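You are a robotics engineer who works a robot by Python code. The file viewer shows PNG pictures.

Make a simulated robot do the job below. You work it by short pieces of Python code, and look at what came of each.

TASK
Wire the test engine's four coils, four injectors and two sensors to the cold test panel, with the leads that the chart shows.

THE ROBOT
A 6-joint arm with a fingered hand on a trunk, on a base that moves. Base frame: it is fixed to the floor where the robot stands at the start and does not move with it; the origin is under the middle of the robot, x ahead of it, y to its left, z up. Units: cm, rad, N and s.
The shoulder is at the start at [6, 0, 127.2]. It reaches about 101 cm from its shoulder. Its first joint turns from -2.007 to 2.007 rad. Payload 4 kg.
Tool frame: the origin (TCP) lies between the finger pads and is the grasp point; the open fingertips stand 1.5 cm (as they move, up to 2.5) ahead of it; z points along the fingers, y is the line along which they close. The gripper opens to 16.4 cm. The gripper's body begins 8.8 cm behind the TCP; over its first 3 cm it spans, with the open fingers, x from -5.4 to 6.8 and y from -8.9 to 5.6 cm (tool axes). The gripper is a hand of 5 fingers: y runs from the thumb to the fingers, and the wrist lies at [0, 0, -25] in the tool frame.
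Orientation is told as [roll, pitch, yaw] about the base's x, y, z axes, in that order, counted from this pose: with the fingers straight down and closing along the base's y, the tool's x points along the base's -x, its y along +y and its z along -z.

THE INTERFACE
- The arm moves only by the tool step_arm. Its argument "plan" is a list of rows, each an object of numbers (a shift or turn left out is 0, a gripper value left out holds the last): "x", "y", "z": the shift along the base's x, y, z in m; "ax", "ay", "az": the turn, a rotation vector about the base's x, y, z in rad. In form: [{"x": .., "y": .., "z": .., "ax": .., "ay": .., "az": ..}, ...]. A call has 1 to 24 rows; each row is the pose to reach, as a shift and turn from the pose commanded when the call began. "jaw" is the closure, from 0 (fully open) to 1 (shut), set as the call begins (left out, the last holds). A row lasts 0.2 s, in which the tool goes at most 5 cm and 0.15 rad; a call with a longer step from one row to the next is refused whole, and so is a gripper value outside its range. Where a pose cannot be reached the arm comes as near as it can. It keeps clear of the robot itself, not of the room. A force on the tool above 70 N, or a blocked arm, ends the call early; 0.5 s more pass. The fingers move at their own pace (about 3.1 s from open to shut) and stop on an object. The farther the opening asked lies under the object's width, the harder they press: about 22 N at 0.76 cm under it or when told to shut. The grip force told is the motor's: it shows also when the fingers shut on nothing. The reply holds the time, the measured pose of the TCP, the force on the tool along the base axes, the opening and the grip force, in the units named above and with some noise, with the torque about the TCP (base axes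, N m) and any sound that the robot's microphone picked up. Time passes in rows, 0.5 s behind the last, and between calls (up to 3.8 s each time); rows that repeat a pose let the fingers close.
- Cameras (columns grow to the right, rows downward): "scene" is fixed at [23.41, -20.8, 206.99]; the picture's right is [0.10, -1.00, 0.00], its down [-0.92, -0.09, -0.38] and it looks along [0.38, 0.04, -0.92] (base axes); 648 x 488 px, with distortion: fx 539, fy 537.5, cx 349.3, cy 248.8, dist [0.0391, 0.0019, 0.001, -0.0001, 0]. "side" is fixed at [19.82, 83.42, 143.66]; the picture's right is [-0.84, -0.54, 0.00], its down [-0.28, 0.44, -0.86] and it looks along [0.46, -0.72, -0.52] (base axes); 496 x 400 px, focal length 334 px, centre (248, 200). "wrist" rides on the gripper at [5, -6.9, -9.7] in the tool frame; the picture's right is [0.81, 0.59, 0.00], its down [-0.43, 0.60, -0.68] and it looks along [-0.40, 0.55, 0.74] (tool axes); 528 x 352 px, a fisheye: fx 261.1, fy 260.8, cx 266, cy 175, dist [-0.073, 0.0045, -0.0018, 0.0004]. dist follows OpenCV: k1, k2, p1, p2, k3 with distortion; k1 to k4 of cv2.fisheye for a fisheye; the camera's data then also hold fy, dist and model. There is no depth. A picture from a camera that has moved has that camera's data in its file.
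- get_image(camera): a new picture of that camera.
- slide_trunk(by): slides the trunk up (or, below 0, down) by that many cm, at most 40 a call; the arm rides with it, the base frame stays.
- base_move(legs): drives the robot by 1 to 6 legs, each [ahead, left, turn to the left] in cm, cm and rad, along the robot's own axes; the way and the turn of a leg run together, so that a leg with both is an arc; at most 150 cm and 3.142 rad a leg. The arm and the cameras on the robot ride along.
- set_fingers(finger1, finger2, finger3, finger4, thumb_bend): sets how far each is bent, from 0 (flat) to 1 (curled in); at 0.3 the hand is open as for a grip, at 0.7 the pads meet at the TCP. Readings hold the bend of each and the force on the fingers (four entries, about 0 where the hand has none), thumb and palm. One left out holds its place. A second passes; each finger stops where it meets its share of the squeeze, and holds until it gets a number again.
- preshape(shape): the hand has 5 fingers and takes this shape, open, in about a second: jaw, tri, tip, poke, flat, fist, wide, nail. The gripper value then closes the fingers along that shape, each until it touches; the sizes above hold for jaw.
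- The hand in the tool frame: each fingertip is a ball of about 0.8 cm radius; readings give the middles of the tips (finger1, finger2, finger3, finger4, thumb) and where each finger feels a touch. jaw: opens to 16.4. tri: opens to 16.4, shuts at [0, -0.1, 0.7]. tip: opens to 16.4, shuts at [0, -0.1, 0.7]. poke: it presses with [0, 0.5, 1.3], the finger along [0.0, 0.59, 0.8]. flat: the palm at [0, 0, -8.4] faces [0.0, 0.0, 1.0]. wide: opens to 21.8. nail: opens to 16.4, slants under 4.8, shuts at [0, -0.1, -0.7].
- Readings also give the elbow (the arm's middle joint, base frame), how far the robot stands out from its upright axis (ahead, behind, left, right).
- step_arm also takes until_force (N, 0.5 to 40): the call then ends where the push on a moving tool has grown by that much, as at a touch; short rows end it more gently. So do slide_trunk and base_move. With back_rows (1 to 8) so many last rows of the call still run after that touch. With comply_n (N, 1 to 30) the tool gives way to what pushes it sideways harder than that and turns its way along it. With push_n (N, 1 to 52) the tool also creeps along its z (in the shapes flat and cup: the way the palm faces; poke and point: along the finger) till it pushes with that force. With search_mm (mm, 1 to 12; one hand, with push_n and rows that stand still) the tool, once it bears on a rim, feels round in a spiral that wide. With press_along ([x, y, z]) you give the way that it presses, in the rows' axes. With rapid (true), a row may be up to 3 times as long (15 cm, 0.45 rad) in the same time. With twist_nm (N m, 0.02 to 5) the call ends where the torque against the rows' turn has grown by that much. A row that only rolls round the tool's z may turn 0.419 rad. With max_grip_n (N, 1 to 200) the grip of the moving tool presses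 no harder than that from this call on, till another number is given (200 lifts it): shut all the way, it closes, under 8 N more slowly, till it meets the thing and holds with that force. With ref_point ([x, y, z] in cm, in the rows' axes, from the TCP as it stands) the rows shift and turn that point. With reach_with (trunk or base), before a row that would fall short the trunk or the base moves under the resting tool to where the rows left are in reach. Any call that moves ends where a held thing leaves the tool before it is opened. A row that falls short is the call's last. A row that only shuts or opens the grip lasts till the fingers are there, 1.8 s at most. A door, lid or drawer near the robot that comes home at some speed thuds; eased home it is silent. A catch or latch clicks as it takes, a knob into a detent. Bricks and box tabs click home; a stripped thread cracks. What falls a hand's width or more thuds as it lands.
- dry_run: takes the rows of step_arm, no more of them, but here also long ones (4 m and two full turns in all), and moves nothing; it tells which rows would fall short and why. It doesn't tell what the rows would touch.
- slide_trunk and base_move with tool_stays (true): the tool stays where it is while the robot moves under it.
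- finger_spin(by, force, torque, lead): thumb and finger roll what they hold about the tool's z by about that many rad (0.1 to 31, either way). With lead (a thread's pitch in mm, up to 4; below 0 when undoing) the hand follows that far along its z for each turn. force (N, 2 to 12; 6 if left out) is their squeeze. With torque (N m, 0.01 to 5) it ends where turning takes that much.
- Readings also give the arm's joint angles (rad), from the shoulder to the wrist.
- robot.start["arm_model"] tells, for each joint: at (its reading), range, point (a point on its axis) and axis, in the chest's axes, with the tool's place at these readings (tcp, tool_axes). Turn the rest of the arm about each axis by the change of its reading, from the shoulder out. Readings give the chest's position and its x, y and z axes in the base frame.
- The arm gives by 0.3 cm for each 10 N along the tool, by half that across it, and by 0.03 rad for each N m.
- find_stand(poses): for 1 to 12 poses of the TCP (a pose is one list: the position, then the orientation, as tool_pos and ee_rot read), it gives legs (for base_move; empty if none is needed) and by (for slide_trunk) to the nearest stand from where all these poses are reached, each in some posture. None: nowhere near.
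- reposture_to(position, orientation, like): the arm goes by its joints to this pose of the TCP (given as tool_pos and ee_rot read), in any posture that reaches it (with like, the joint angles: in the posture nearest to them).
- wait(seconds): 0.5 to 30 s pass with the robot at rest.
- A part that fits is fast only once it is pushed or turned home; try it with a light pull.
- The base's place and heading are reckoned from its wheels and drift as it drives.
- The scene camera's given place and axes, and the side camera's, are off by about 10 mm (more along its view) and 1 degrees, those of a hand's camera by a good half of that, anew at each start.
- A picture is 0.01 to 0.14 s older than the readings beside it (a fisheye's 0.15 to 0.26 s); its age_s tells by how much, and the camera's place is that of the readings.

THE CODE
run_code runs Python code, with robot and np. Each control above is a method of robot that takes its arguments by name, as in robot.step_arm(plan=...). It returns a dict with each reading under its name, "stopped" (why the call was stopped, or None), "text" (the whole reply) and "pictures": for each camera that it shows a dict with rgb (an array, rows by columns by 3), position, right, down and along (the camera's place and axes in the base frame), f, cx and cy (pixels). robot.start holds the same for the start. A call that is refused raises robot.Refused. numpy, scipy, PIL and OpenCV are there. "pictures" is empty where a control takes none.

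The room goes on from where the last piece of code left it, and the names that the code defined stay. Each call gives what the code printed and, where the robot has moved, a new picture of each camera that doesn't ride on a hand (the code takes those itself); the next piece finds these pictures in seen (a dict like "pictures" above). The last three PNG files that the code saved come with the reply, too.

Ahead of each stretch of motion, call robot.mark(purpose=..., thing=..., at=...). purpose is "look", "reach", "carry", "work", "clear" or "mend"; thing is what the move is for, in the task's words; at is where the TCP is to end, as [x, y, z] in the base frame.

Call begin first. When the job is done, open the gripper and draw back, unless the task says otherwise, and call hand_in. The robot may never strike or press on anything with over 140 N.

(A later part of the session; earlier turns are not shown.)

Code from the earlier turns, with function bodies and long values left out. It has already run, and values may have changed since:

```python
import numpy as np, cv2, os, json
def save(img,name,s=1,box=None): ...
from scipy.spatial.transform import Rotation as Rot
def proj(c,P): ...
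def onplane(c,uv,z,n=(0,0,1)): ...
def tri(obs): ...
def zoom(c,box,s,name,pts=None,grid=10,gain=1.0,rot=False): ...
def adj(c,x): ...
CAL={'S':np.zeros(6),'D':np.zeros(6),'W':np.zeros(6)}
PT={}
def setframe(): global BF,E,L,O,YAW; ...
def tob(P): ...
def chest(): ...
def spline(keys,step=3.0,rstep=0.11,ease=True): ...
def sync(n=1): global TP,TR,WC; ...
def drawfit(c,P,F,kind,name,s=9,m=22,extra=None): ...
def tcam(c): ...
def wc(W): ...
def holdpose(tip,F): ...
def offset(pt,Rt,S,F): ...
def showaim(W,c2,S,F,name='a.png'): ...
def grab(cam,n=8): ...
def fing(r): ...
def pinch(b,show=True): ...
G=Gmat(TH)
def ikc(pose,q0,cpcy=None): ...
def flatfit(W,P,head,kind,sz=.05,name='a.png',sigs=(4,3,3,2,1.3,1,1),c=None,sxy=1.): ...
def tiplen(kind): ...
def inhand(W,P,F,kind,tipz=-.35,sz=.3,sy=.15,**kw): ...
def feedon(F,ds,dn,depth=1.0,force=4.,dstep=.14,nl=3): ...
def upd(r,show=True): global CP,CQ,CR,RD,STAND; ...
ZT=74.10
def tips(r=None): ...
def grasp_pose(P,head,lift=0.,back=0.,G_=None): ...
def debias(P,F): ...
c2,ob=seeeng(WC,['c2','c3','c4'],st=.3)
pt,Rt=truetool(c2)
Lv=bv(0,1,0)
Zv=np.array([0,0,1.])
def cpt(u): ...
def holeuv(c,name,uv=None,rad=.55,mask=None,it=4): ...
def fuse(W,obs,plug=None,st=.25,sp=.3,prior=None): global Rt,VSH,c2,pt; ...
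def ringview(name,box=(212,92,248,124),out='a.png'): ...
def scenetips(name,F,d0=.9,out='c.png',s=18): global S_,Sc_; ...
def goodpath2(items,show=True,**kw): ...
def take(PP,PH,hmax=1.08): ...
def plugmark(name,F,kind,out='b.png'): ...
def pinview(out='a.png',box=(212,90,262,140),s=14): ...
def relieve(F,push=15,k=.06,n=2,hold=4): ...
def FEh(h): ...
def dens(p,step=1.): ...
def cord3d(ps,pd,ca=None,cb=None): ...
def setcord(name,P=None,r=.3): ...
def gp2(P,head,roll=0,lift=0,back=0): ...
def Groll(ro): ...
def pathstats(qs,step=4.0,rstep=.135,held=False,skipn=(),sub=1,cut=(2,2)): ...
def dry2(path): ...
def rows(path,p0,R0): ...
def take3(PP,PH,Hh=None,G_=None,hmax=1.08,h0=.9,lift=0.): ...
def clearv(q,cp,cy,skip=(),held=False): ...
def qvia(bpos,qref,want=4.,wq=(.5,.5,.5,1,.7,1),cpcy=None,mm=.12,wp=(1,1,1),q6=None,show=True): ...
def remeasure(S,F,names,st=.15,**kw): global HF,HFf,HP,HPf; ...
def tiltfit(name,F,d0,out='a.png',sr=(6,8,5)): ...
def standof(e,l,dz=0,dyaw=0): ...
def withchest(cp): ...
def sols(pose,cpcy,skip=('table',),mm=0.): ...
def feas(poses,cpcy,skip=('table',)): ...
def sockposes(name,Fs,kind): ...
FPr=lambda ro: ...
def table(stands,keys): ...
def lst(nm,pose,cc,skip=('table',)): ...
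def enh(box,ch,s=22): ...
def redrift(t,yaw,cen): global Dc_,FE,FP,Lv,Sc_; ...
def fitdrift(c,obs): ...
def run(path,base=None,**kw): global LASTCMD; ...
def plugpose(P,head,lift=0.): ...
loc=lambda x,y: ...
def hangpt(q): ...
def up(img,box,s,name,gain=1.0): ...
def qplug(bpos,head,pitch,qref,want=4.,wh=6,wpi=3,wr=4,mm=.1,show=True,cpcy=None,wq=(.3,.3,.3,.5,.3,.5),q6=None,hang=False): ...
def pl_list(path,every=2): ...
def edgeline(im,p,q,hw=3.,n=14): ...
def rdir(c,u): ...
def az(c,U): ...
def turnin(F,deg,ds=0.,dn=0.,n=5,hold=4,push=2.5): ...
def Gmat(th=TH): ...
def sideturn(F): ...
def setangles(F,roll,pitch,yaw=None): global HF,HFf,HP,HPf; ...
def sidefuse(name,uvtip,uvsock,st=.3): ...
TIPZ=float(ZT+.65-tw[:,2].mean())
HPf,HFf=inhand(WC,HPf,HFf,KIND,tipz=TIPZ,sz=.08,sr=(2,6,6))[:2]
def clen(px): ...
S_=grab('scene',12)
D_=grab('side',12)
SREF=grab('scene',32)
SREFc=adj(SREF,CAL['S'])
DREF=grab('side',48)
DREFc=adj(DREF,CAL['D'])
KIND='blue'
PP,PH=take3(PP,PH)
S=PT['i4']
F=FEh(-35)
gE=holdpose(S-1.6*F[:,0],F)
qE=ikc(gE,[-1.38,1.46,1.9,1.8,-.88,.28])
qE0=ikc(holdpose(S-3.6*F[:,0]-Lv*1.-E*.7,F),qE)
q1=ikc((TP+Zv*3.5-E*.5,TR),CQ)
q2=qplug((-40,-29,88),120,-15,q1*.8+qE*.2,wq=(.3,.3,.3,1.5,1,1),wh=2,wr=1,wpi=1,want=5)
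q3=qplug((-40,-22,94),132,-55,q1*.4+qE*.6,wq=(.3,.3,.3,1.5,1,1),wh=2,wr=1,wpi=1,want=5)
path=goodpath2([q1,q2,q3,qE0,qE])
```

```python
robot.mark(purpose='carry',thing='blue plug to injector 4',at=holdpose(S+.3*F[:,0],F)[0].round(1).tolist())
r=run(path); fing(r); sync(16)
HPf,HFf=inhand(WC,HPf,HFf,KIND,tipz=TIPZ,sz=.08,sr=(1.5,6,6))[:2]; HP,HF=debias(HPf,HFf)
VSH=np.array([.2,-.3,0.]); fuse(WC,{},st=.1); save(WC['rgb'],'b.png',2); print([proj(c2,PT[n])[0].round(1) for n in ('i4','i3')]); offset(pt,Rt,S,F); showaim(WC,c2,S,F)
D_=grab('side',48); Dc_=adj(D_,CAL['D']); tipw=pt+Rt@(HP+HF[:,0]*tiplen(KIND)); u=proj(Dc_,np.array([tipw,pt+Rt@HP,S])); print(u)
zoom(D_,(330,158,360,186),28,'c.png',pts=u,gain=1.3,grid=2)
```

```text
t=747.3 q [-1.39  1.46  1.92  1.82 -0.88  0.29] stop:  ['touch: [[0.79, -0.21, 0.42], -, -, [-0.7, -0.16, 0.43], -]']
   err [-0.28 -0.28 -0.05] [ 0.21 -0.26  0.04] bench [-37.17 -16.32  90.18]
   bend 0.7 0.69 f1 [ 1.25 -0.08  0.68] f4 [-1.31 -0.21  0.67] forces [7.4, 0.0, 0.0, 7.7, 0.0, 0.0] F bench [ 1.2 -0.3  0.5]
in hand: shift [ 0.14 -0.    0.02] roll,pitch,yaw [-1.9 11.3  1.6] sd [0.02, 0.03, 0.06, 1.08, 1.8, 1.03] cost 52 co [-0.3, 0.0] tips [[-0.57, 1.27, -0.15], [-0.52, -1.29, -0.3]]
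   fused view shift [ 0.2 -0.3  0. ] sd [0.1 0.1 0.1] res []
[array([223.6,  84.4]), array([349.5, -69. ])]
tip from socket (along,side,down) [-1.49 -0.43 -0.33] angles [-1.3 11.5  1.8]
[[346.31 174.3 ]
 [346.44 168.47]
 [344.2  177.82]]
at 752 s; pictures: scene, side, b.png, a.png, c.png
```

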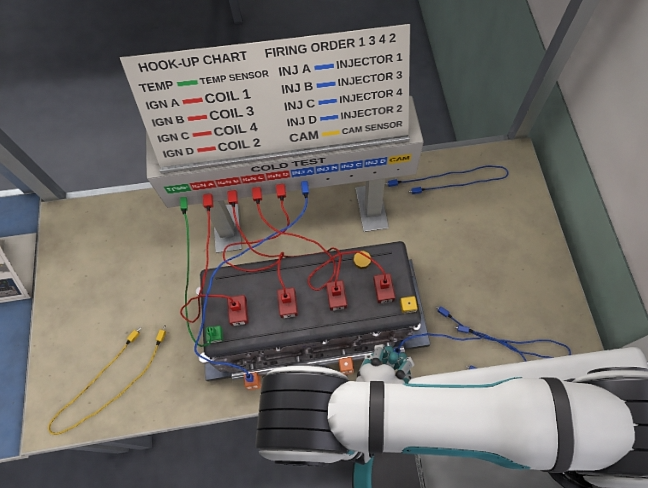

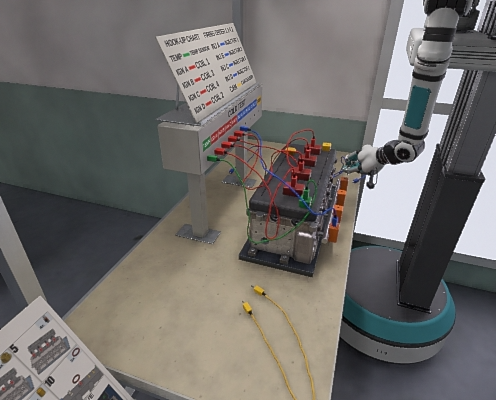

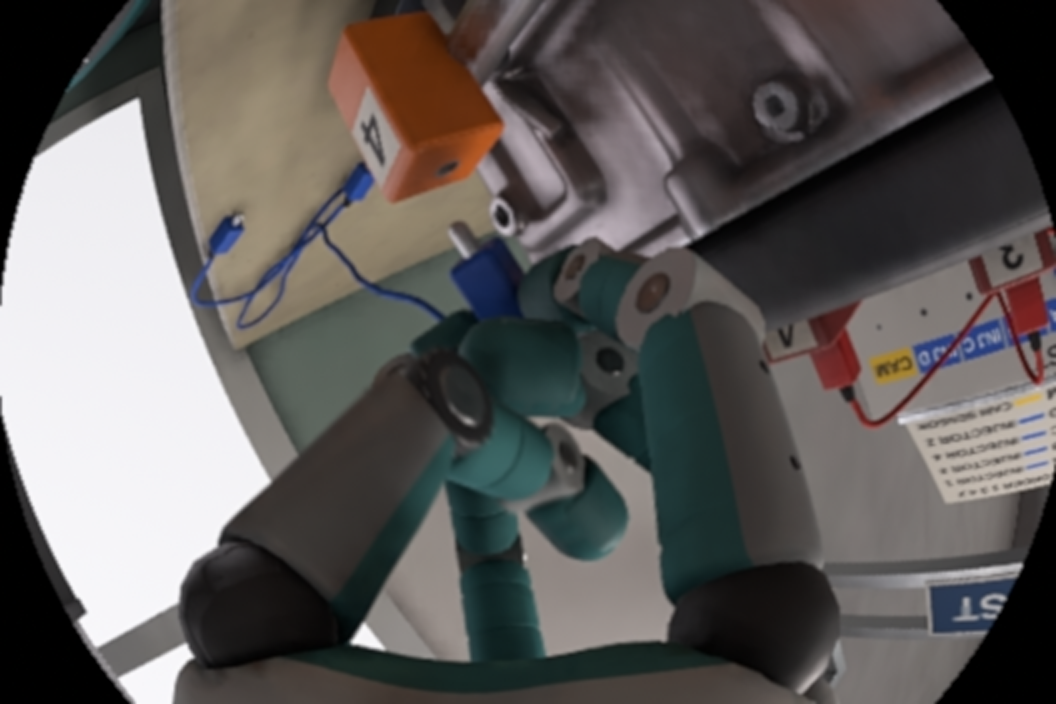

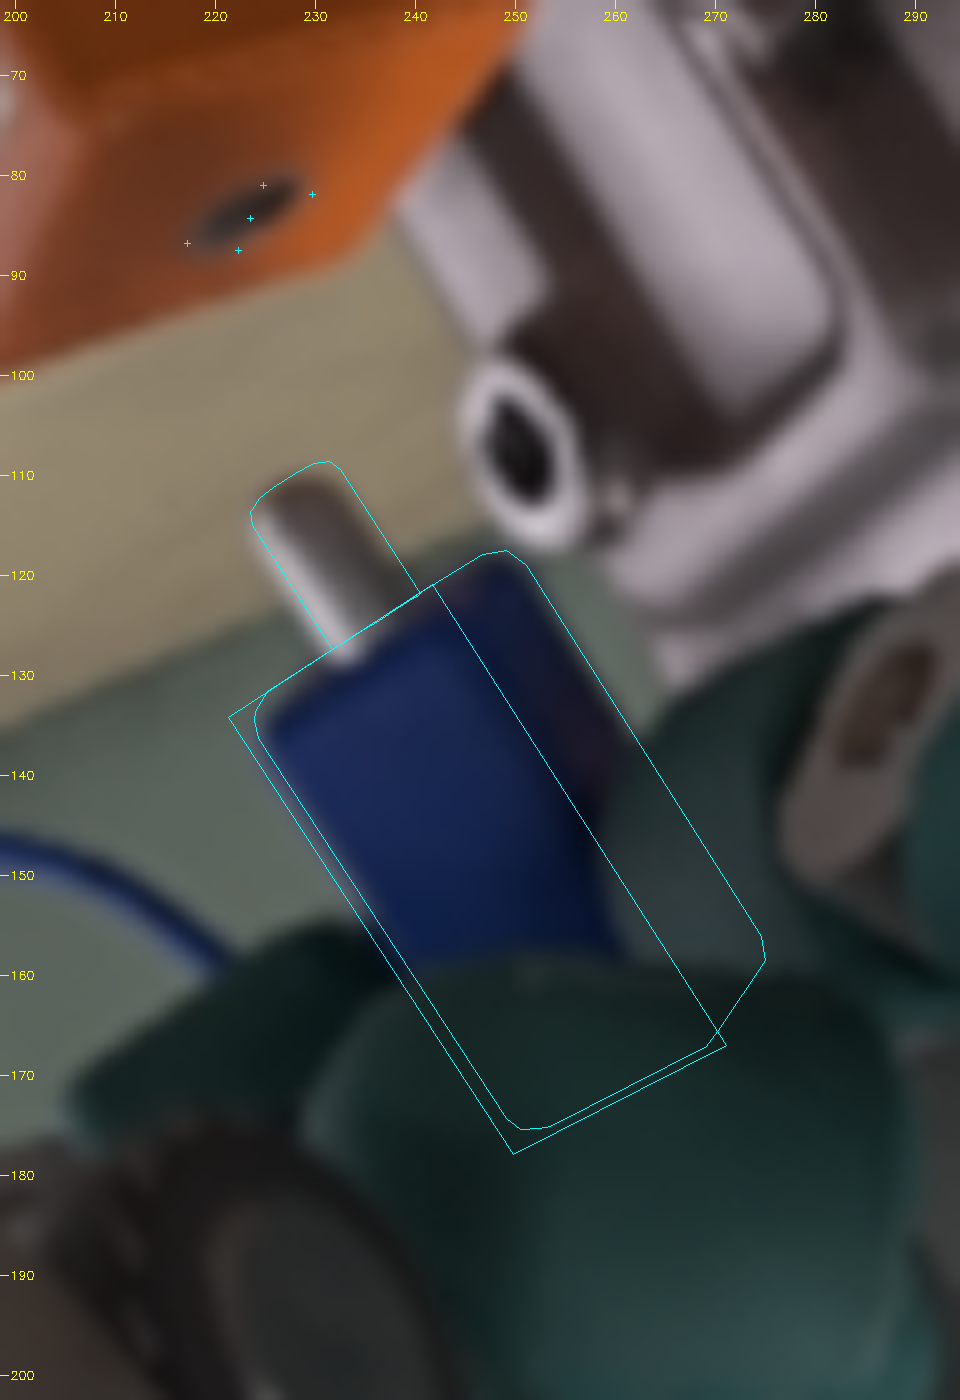

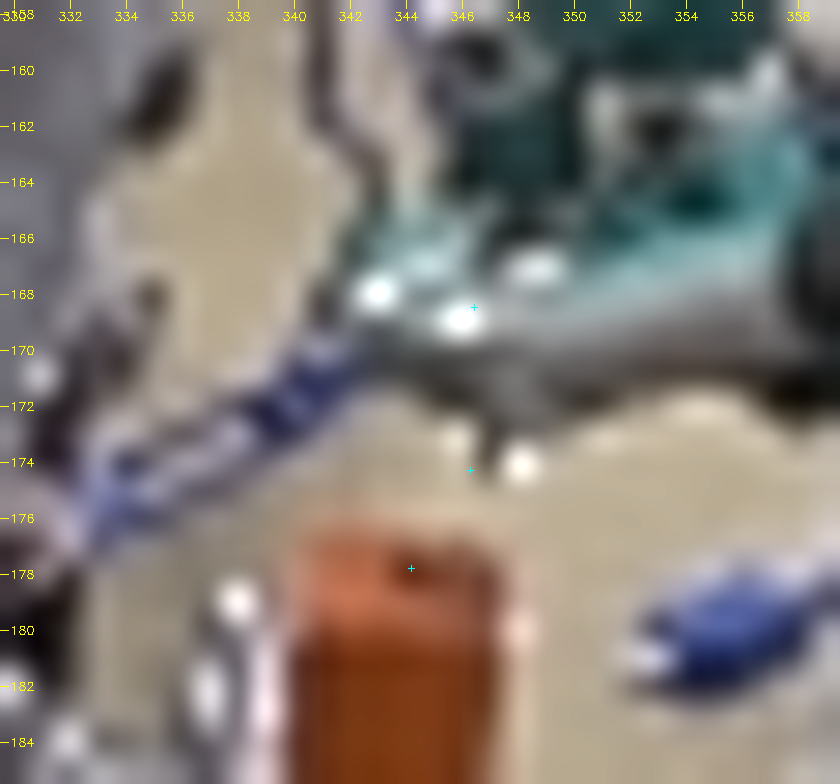

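```python
sync(24)
for p0_ in (8,16,24):
    F0=G@Rot.from_euler('y',p0_,degrees=True).as_matrix(); piv=tips().mean(0); P0=piv+F0@[.38,0,.2]
    P_,F_=inhand(WC,P0,F0,KIND,tipz=TIPZ,sz=.06,sr=(1.5,5,5))[:2]
    print('   side px',proj(Dc_,pt+Rt@(P_+F_[:,0]*tiplen(KIND)))[0].round(2))
drawfit(tcam(WC),P_,F_,KIND,'a.png',10)
uvh=holeuv(c2,'i4',(223,83.7)); print('hole',uvh)
print(np.round(D_['f32'].mean(2)[170:180,342:351]).astype(int))
Pw=tri([(wc(WC),(114,116)),(Dc_,(355.5,180))]) if False else None
print('b3b by wrist',tob(onplane(c2,(114,116.5),ZT+.65)),'by side',tob(onplane(Dc_,(355.5,179.8),ZT+.65)))
zoom(WC,(85,60,225,180),7,'b.png',gain=1.3)
S_=grab('scene',24); Sc_=adj(S_,CAL['S']); zoom(S_,(370,290,590,400),5,'c.png',gain=1.2)
```

```text
in hand: shift [ 0.16  0.03 -0.11] roll,pitch,yaw [-0.7 23.1  3.7] sd [0.01, 0.02, 0.05, 0.93, 1.3, 0.87] cost 53 co [-0.63, 0.0] tips [[-0.54, 1.26, -0.17], [-0.57, -1.3, -0.27]]
   side px [347.38 174.66]
in hand: shift [ 0.18  0.03 -0.12] roll,pitch,yaw [-0.5 23.2  3.9] sd [0.01, 0.02, 0.05, 0.93, 1.29, 0.85] cost 51 co [-0.55, 0.0] tips [[-0.56, 1.27, -0.17], [-0.6, -1.29, -0.26]]
   side px [347.39 174.72]
in hand: shift [ 0.17  0.04 -0.14] roll,pitch,yaw [-0.  25.1  4.4] sd [0.01, 0.02, 0.05, 0.92, 1.3, 0.85] cost 51 co [-0.52, 0.0] tips [[-0.55, 1.26, -0.18], [-0.61, -1.3, -0.25]]
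   side px [347.52 174.75]
hole [222.97  83.88]
[[ 81  58  66  72  83  77  85  97  91]
 [ 57  62  58  45  54  74  90  68  65]
 [102 118 112  68  53  64  84  75  51]
 [115 124 130 134 155  58  87  91 112]
 [112 118 121 131 142  75 193 145 137]
 [112 125 128 135 140 123 144 136 133]
 [113 124 133 142 143 141 139 132 131]
 [ 91  93  85  99  93 118 131 134 131]
 [ 92  88  49  57  68  72 132 137 130]
 [101  95  89  81  73  69 132 134 131]]
b3b by wrist [-40.43 -36.95  74.75] by side [-40.78 -37.48  74.75]
at 752 s; pictures: a.png, b.png, c.png
```

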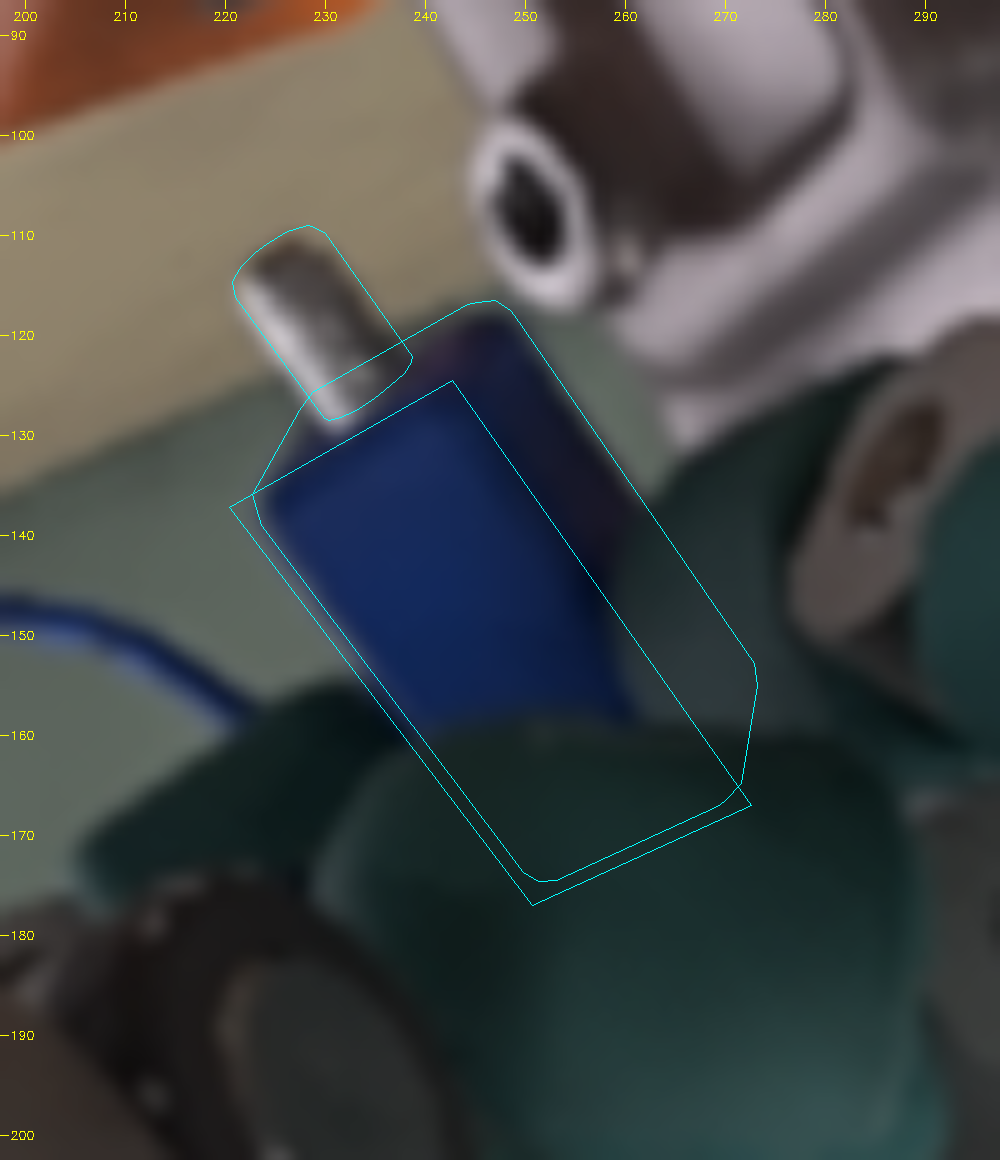

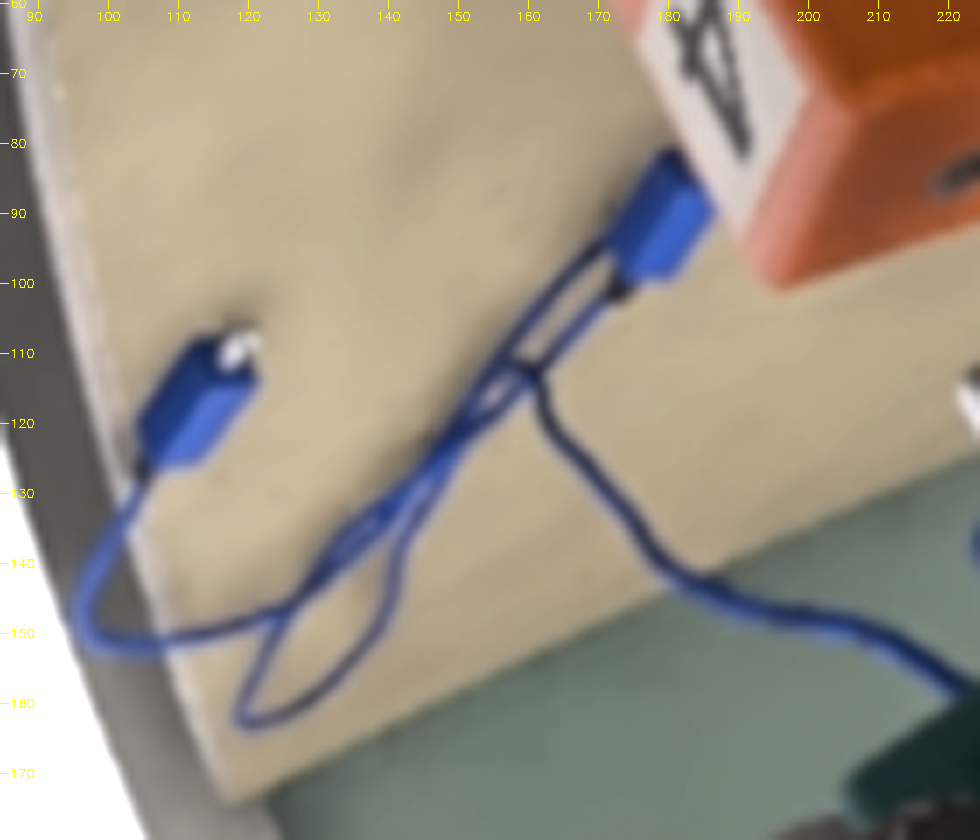

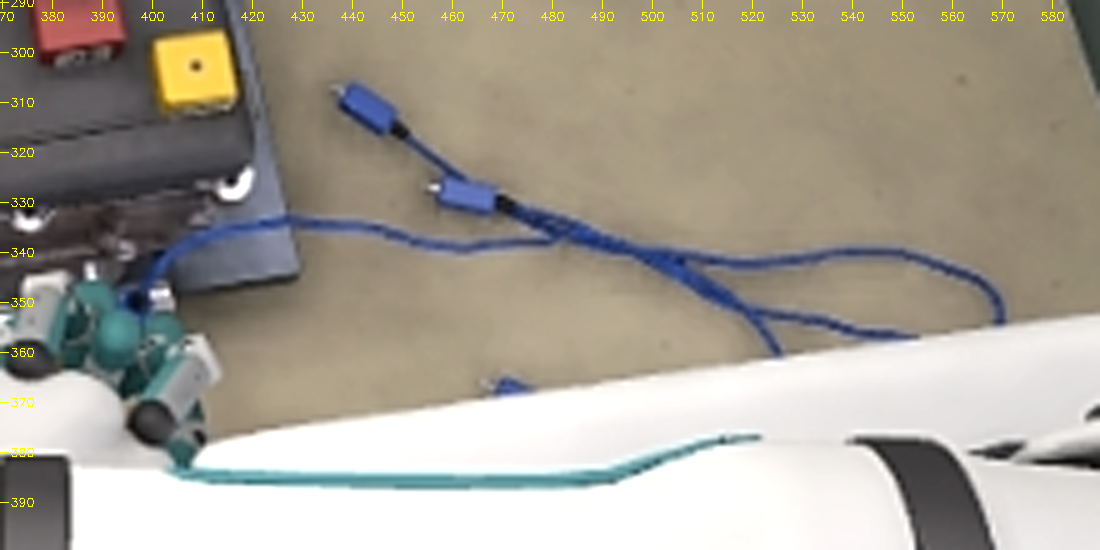

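```python
def darkcol(im,rows_,c0,c1):
    out=[]
    for y in rows_:
        v=im[y,c0:c1+1]; bg=np.interp(np.arange(len(v)),[0,len(v)-1],[v[0],v[-1]]); w=np.clip(bg-v,0,None); out.append((y,round(float((w*np.arange(c0,c1+1)).sum()/max(w.sum(),1e-6)),2),int(w.sum())))
    return out
D_=grab('side',48); Dc_=adj(D_,CAL['D']); sync(16); fuse(WC,{},st=.1)
HPf,HFf=inhand(WC,P_,F_,KIND,tipz=TIPZ,sz=.06,sr=(1.5,5,5))[:2]; HP,HF=HPf,HFf
print(darkcol(D_['f32'].mean(2),(173,174,175),345,349),darkcol(DREF['f32'][...,0],(177,178,179),342,347))
uvh=holeuv(c2,'i4',(223,83.7)); ob={'i4':uvh}
o,a=sidefuse('i4',(346.95,174.5),(344.4,177.85),st=.35); showaim(WC,c2,S,F)
zoom(D_,(330,158,360,186),28,'c.png',gain=1.3,grid=2,pts=proj(Dc_,np.array([pt+Rt@(HP+HF[:,0]*x) for x in (2.25,1.3,-1.3,-2.2)])))
```

```text
fused view shift [ 0.2 -0.3  0. ] sd [0.1 0.1 0.1] res []
in hand: shift [ 0.2   0.03 -0.14] roll,pitch,yaw [-0.7 24.6  4.8] sd [0.02, 0.02, 0.05, 0.93, 1.24, 0.83] cost 50 co [-0.42, 0.0] tips [[-0.56, 1.28, -0.17], [-0.64, -1.28, -0.28]]
[(173, 347.22, 68), (174, 347.0, 63), (175, 347.0, 12)] [(177, 0.0, 0), (178, 344.32, 93), (179, 0.0, 0)]
   fused view shift [ 0.42 -0.63 -0.11] sd [0.08 0.13 0.06] res [-0.1 -0.   0.5  0.5]
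tip from socket (along,side,down) [-1.49 -0.41 -0.61] angles [-0.1 24.8  5. ]
at 752 s; pictures: a.png, c.png
```

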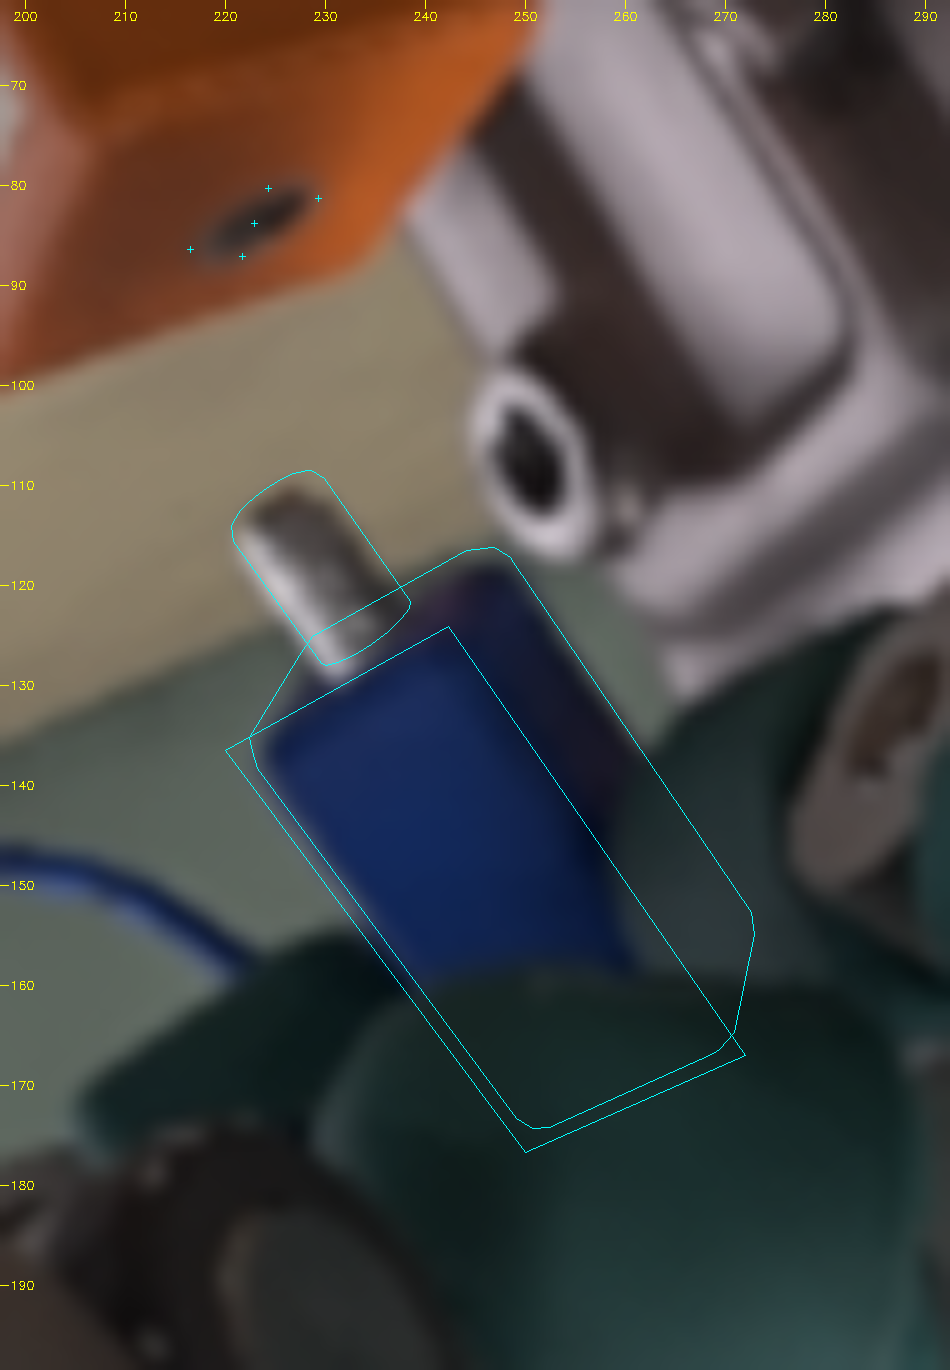

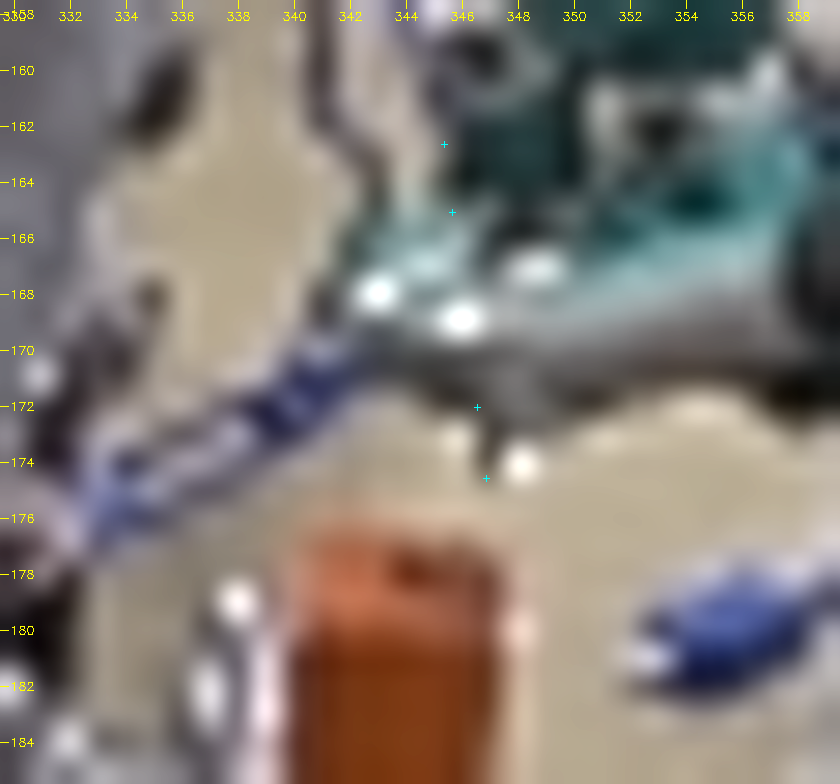

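```python
d=F@(np.array([-.4,0,0])-o); r=run(spline([(TP,TR),(TP+d,TR)],.6,.03)+[(TP+d,TR)]); fing(r); sync(16); fuse(WC,{},st=.1)
HPf,HFf=inhand(WC,HPf,HFf,KIND,tipz=TIPZ,sz=.06,sr=(1.5,2,4))[:2]; HP,HF=HPf,HFf; offset(pt,Rt,S,F); showaim(WC,c2,S,F); ringview('i4',(208,88,248,124),'b.png')
D_=grab('side',32); Dc_=adj(D_,CAL['D']); zoom(D_,(330,158,360,186),28,'c.png',gain=1.3,grid=2,pts=proj(Dc_,np.array([pt+Rt@(HP+HF[:,0]*2.25),S]))); print(np.round(D_['f32'].mean(2)[172:180,341:350]).astype(int))
```

```text
t=753.1 q [-1.35  1.49  1.89  1.79 -0.89  0.28] stop:  ['touch: [[0.71, -0.22, 0.41], -, -, [-0.71, -0.25, 0.37], -]']
   err [ 0.23  0.02 -0.16] [-0.01 -0.15 -0.02] bench [-36.21 -16.36  88.94]
   bend 0.7 0.69 f1 [ 1.25 -0.08  0.68] f4 [-1.31 -0.21  0.67] forces [7.6, 0.0, 0.1, 7.6, 0.0, 0.0] F bench [ 0.  -0.4  0. ]
   fused view shift [ 0.42 -0.63 -0.11] sd [0.1 0.1 0.1] res []
in hand: shift [ 0.12  0.03 -0.1 ] roll,pitch,yaw [-1.5 23.5  4. ] sd [0.02, 0.02, 0.05, 0.98, 1.01, 0.76] cost 60 co [-0.42, 0.0] tips [[-0.5, 1.26, -0.14], [-0.53, -1.3, -0.28]]
tip from socket (along,side,down) [-0.3   0.07  0.28] angles [-0.9 23.5  4.2]
[[ 70 109 125  93  82  93  92  86  79]
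 [ 49  49  79  93  84  66  64  62  60]
 [ 92  47  57  84  96  61  49  58  75]
 [110 106 102  69  94  96  99 147 143]
 [103 112 127  72 151 145 143 141 130]
 [ 64  62  68  57  89  85 115 130 128]
 [ 67  60  59  34  46  57  68 140 129]
 [ 60  64  65  65  66  63  65 146 130]]
at 753 s; pictures: scene, side, a.png, b.png, c.png
```

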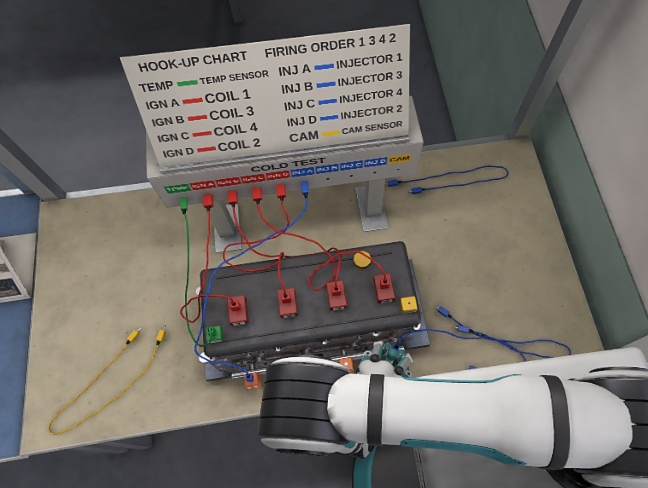

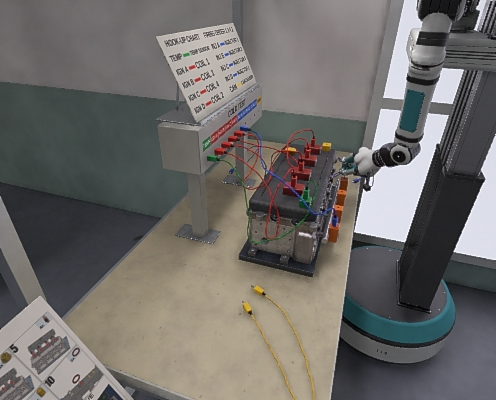

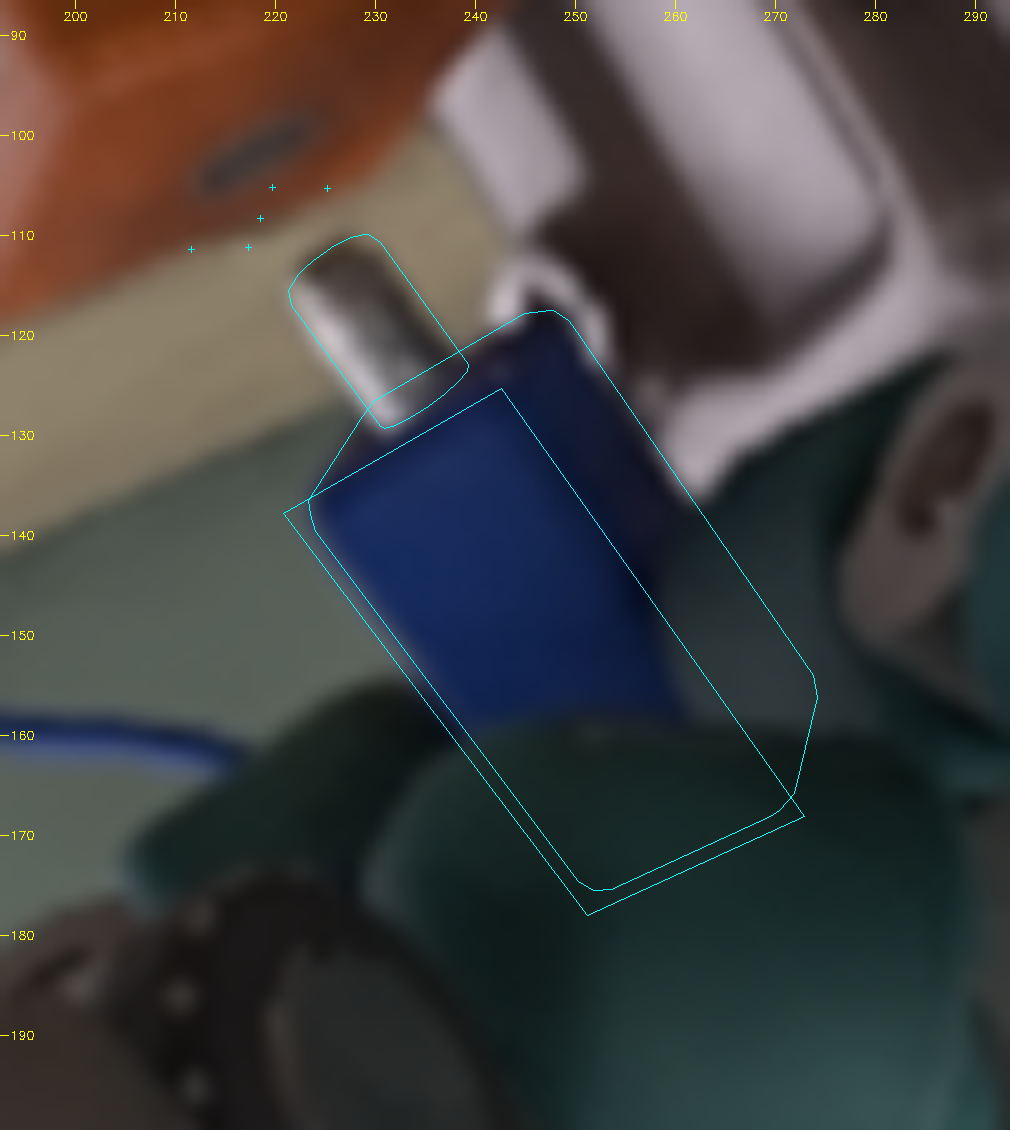

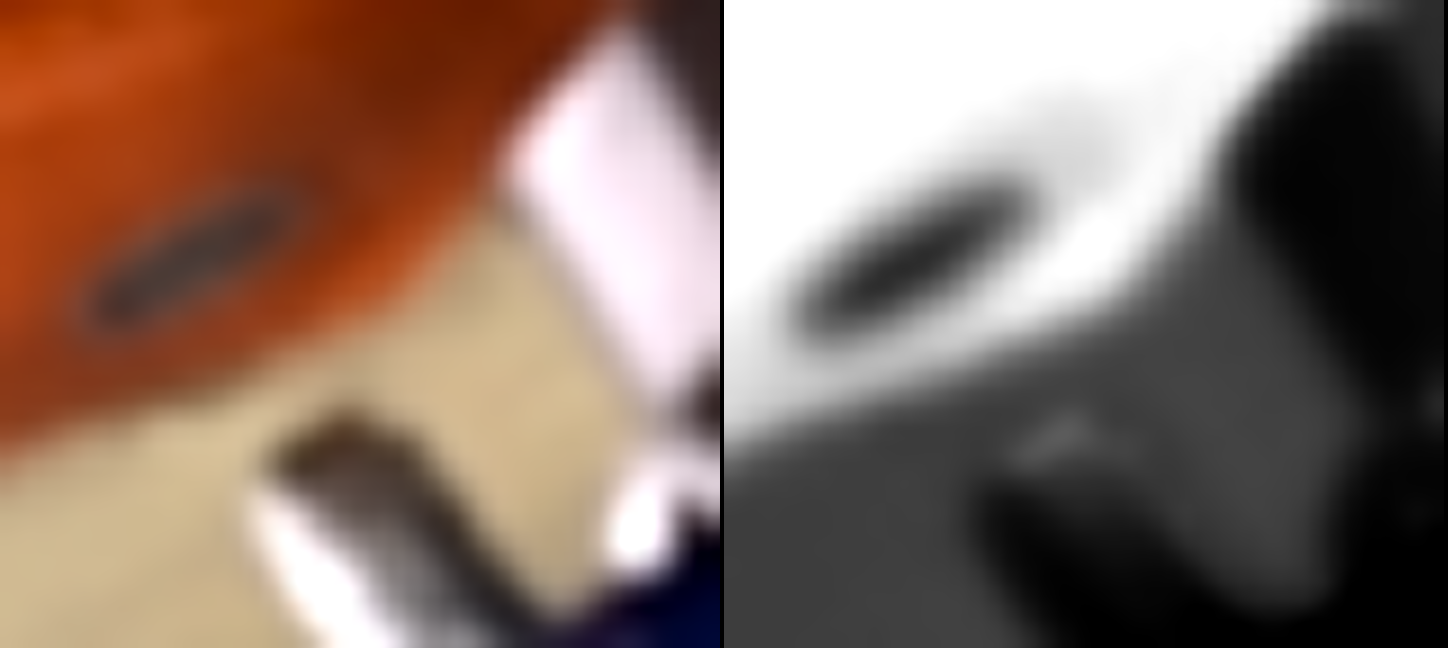

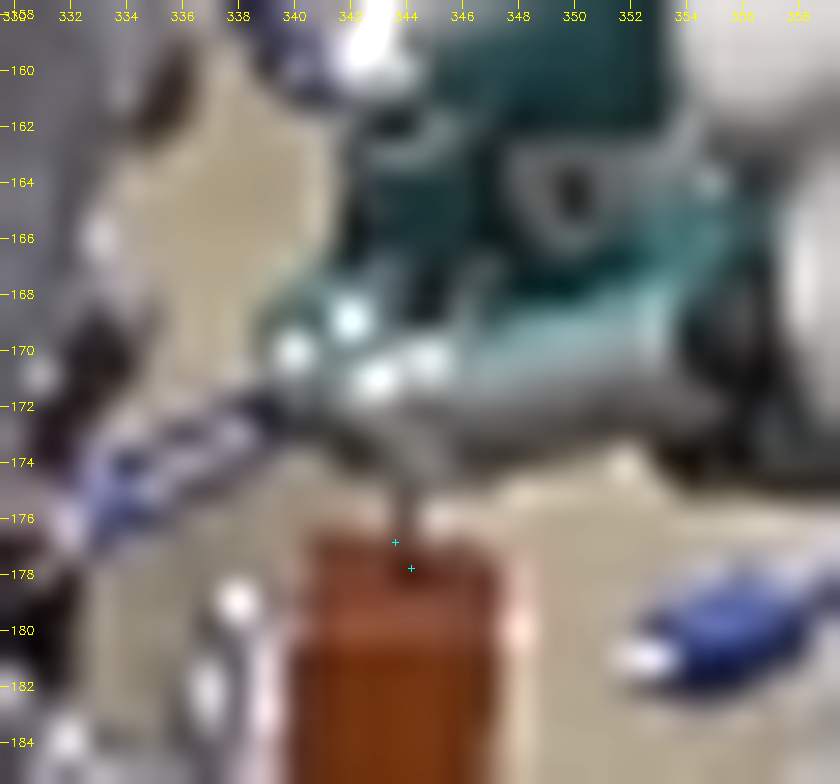

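```python
uvh=holeuv(c2,'i4',(218.6,102.1)); print(uvh); ob={'i4':uvh}
o,a=sidefuse('i4',(343.95,176.3),(344.35,177.85),st=.3); showaim(WC,c2,S,F)
```

```text
[218.   102.03]
   fused view shift [ 0.37 -0.8   0.16] sd [0.08 0.14 0.05] res [ 0.   0.2  0.4 -0.9]
tip from socket (along,side,down) [-0.57 -0.1   0.34] angles [-0.9 23.5  4.2]
at 753 s; pictures: a.png
```

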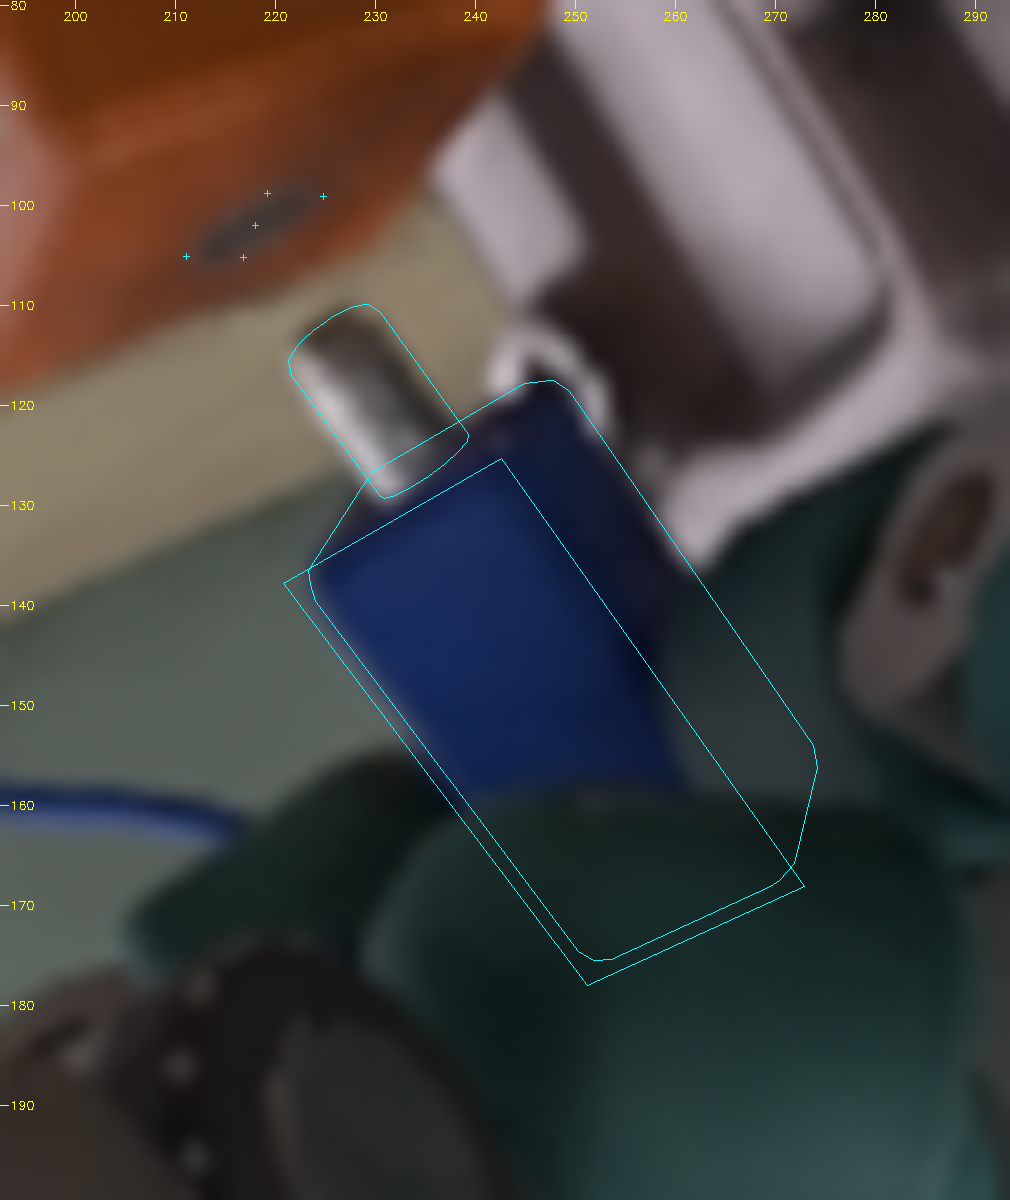

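```python
r=feedon(F,.11,-.33,1.0,2.5,dstep=.125,nl=4); sync(12); fuse(WC,{},st=.1)
HPf,HFf=inhand(WC,HPf,HFf,KIND,tipz=TIPZ,sz=.06,sr=(1.5,3,4))[:2]; HP,HF=HPf,HFf; offset(pt,Rt,S,F); ringview('i4',(208,92,248,132),'b.png'); pinview('a.png',(195,85,275,165),11)
D_=grab('side',32); Dc_=adj(D_,CAL['D']); zoom(D_,(330,158,360,186),28,'c.png',gain=1.3,grid=2); print(np.round(D_['f32'].mean(2)[173:180,341:350]).astype(int))
```

```text
t=755.1 q [-1.36  1.51  1.86  1.8  -0.89  0.28] stop: stopped in row 8: the force on the tool changed by as much as was asked; th ['touch: [[0.76, -0.09, 0.39], -, -, [-0.71, -0.04, 0.35], -]']
   bend 0.7 0.7 f1 [ 1.17 -0.03  0.55] f4 [-1.25 -0.14  0.71] forces [8.0, 0.0, 0.1, 8.1, 0.0, 0.0] F bench [ 0.6  0.3 -0.2]
   moved [ 0.41  0.14 -0.19]
   fused view shift [ 0.37 -0.8   0.16] sd [0.1 0.1 0.1] res []
in hand: shift [-0.    0.05 -0.09] roll,pitch,yaw [-1.7 24.4  3.3] sd [0.01, 0.03, 0.05, 1.02, 0.9, 0.83] cost 49 co [-0.59, 0.0] tips [[-0.47, 1.16, -0.24], [-0.46, -1.27, -0.2]]
tip from socket (along,side,down) [-0.29  0.03  0.13] angles [-1.2 24.4  3.5]
[[105 168 181 165 118 116 118 112 105]
 [ 76 115  94 101  85  91  88  84  77]
 [ 48  53  80  90  79  62  62  60  58]
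 [ 86  41  77  93  96  63  50  59  92]
 [ 64  54  49  80  97  95 115 160 141]
 [ 63  56  48  57 107  65  67 145 143]
 [ 61  60  58  57  67  60  63 142 128]]
at 755 s; pictures: scene, side, b.png, a.png, c.png
```

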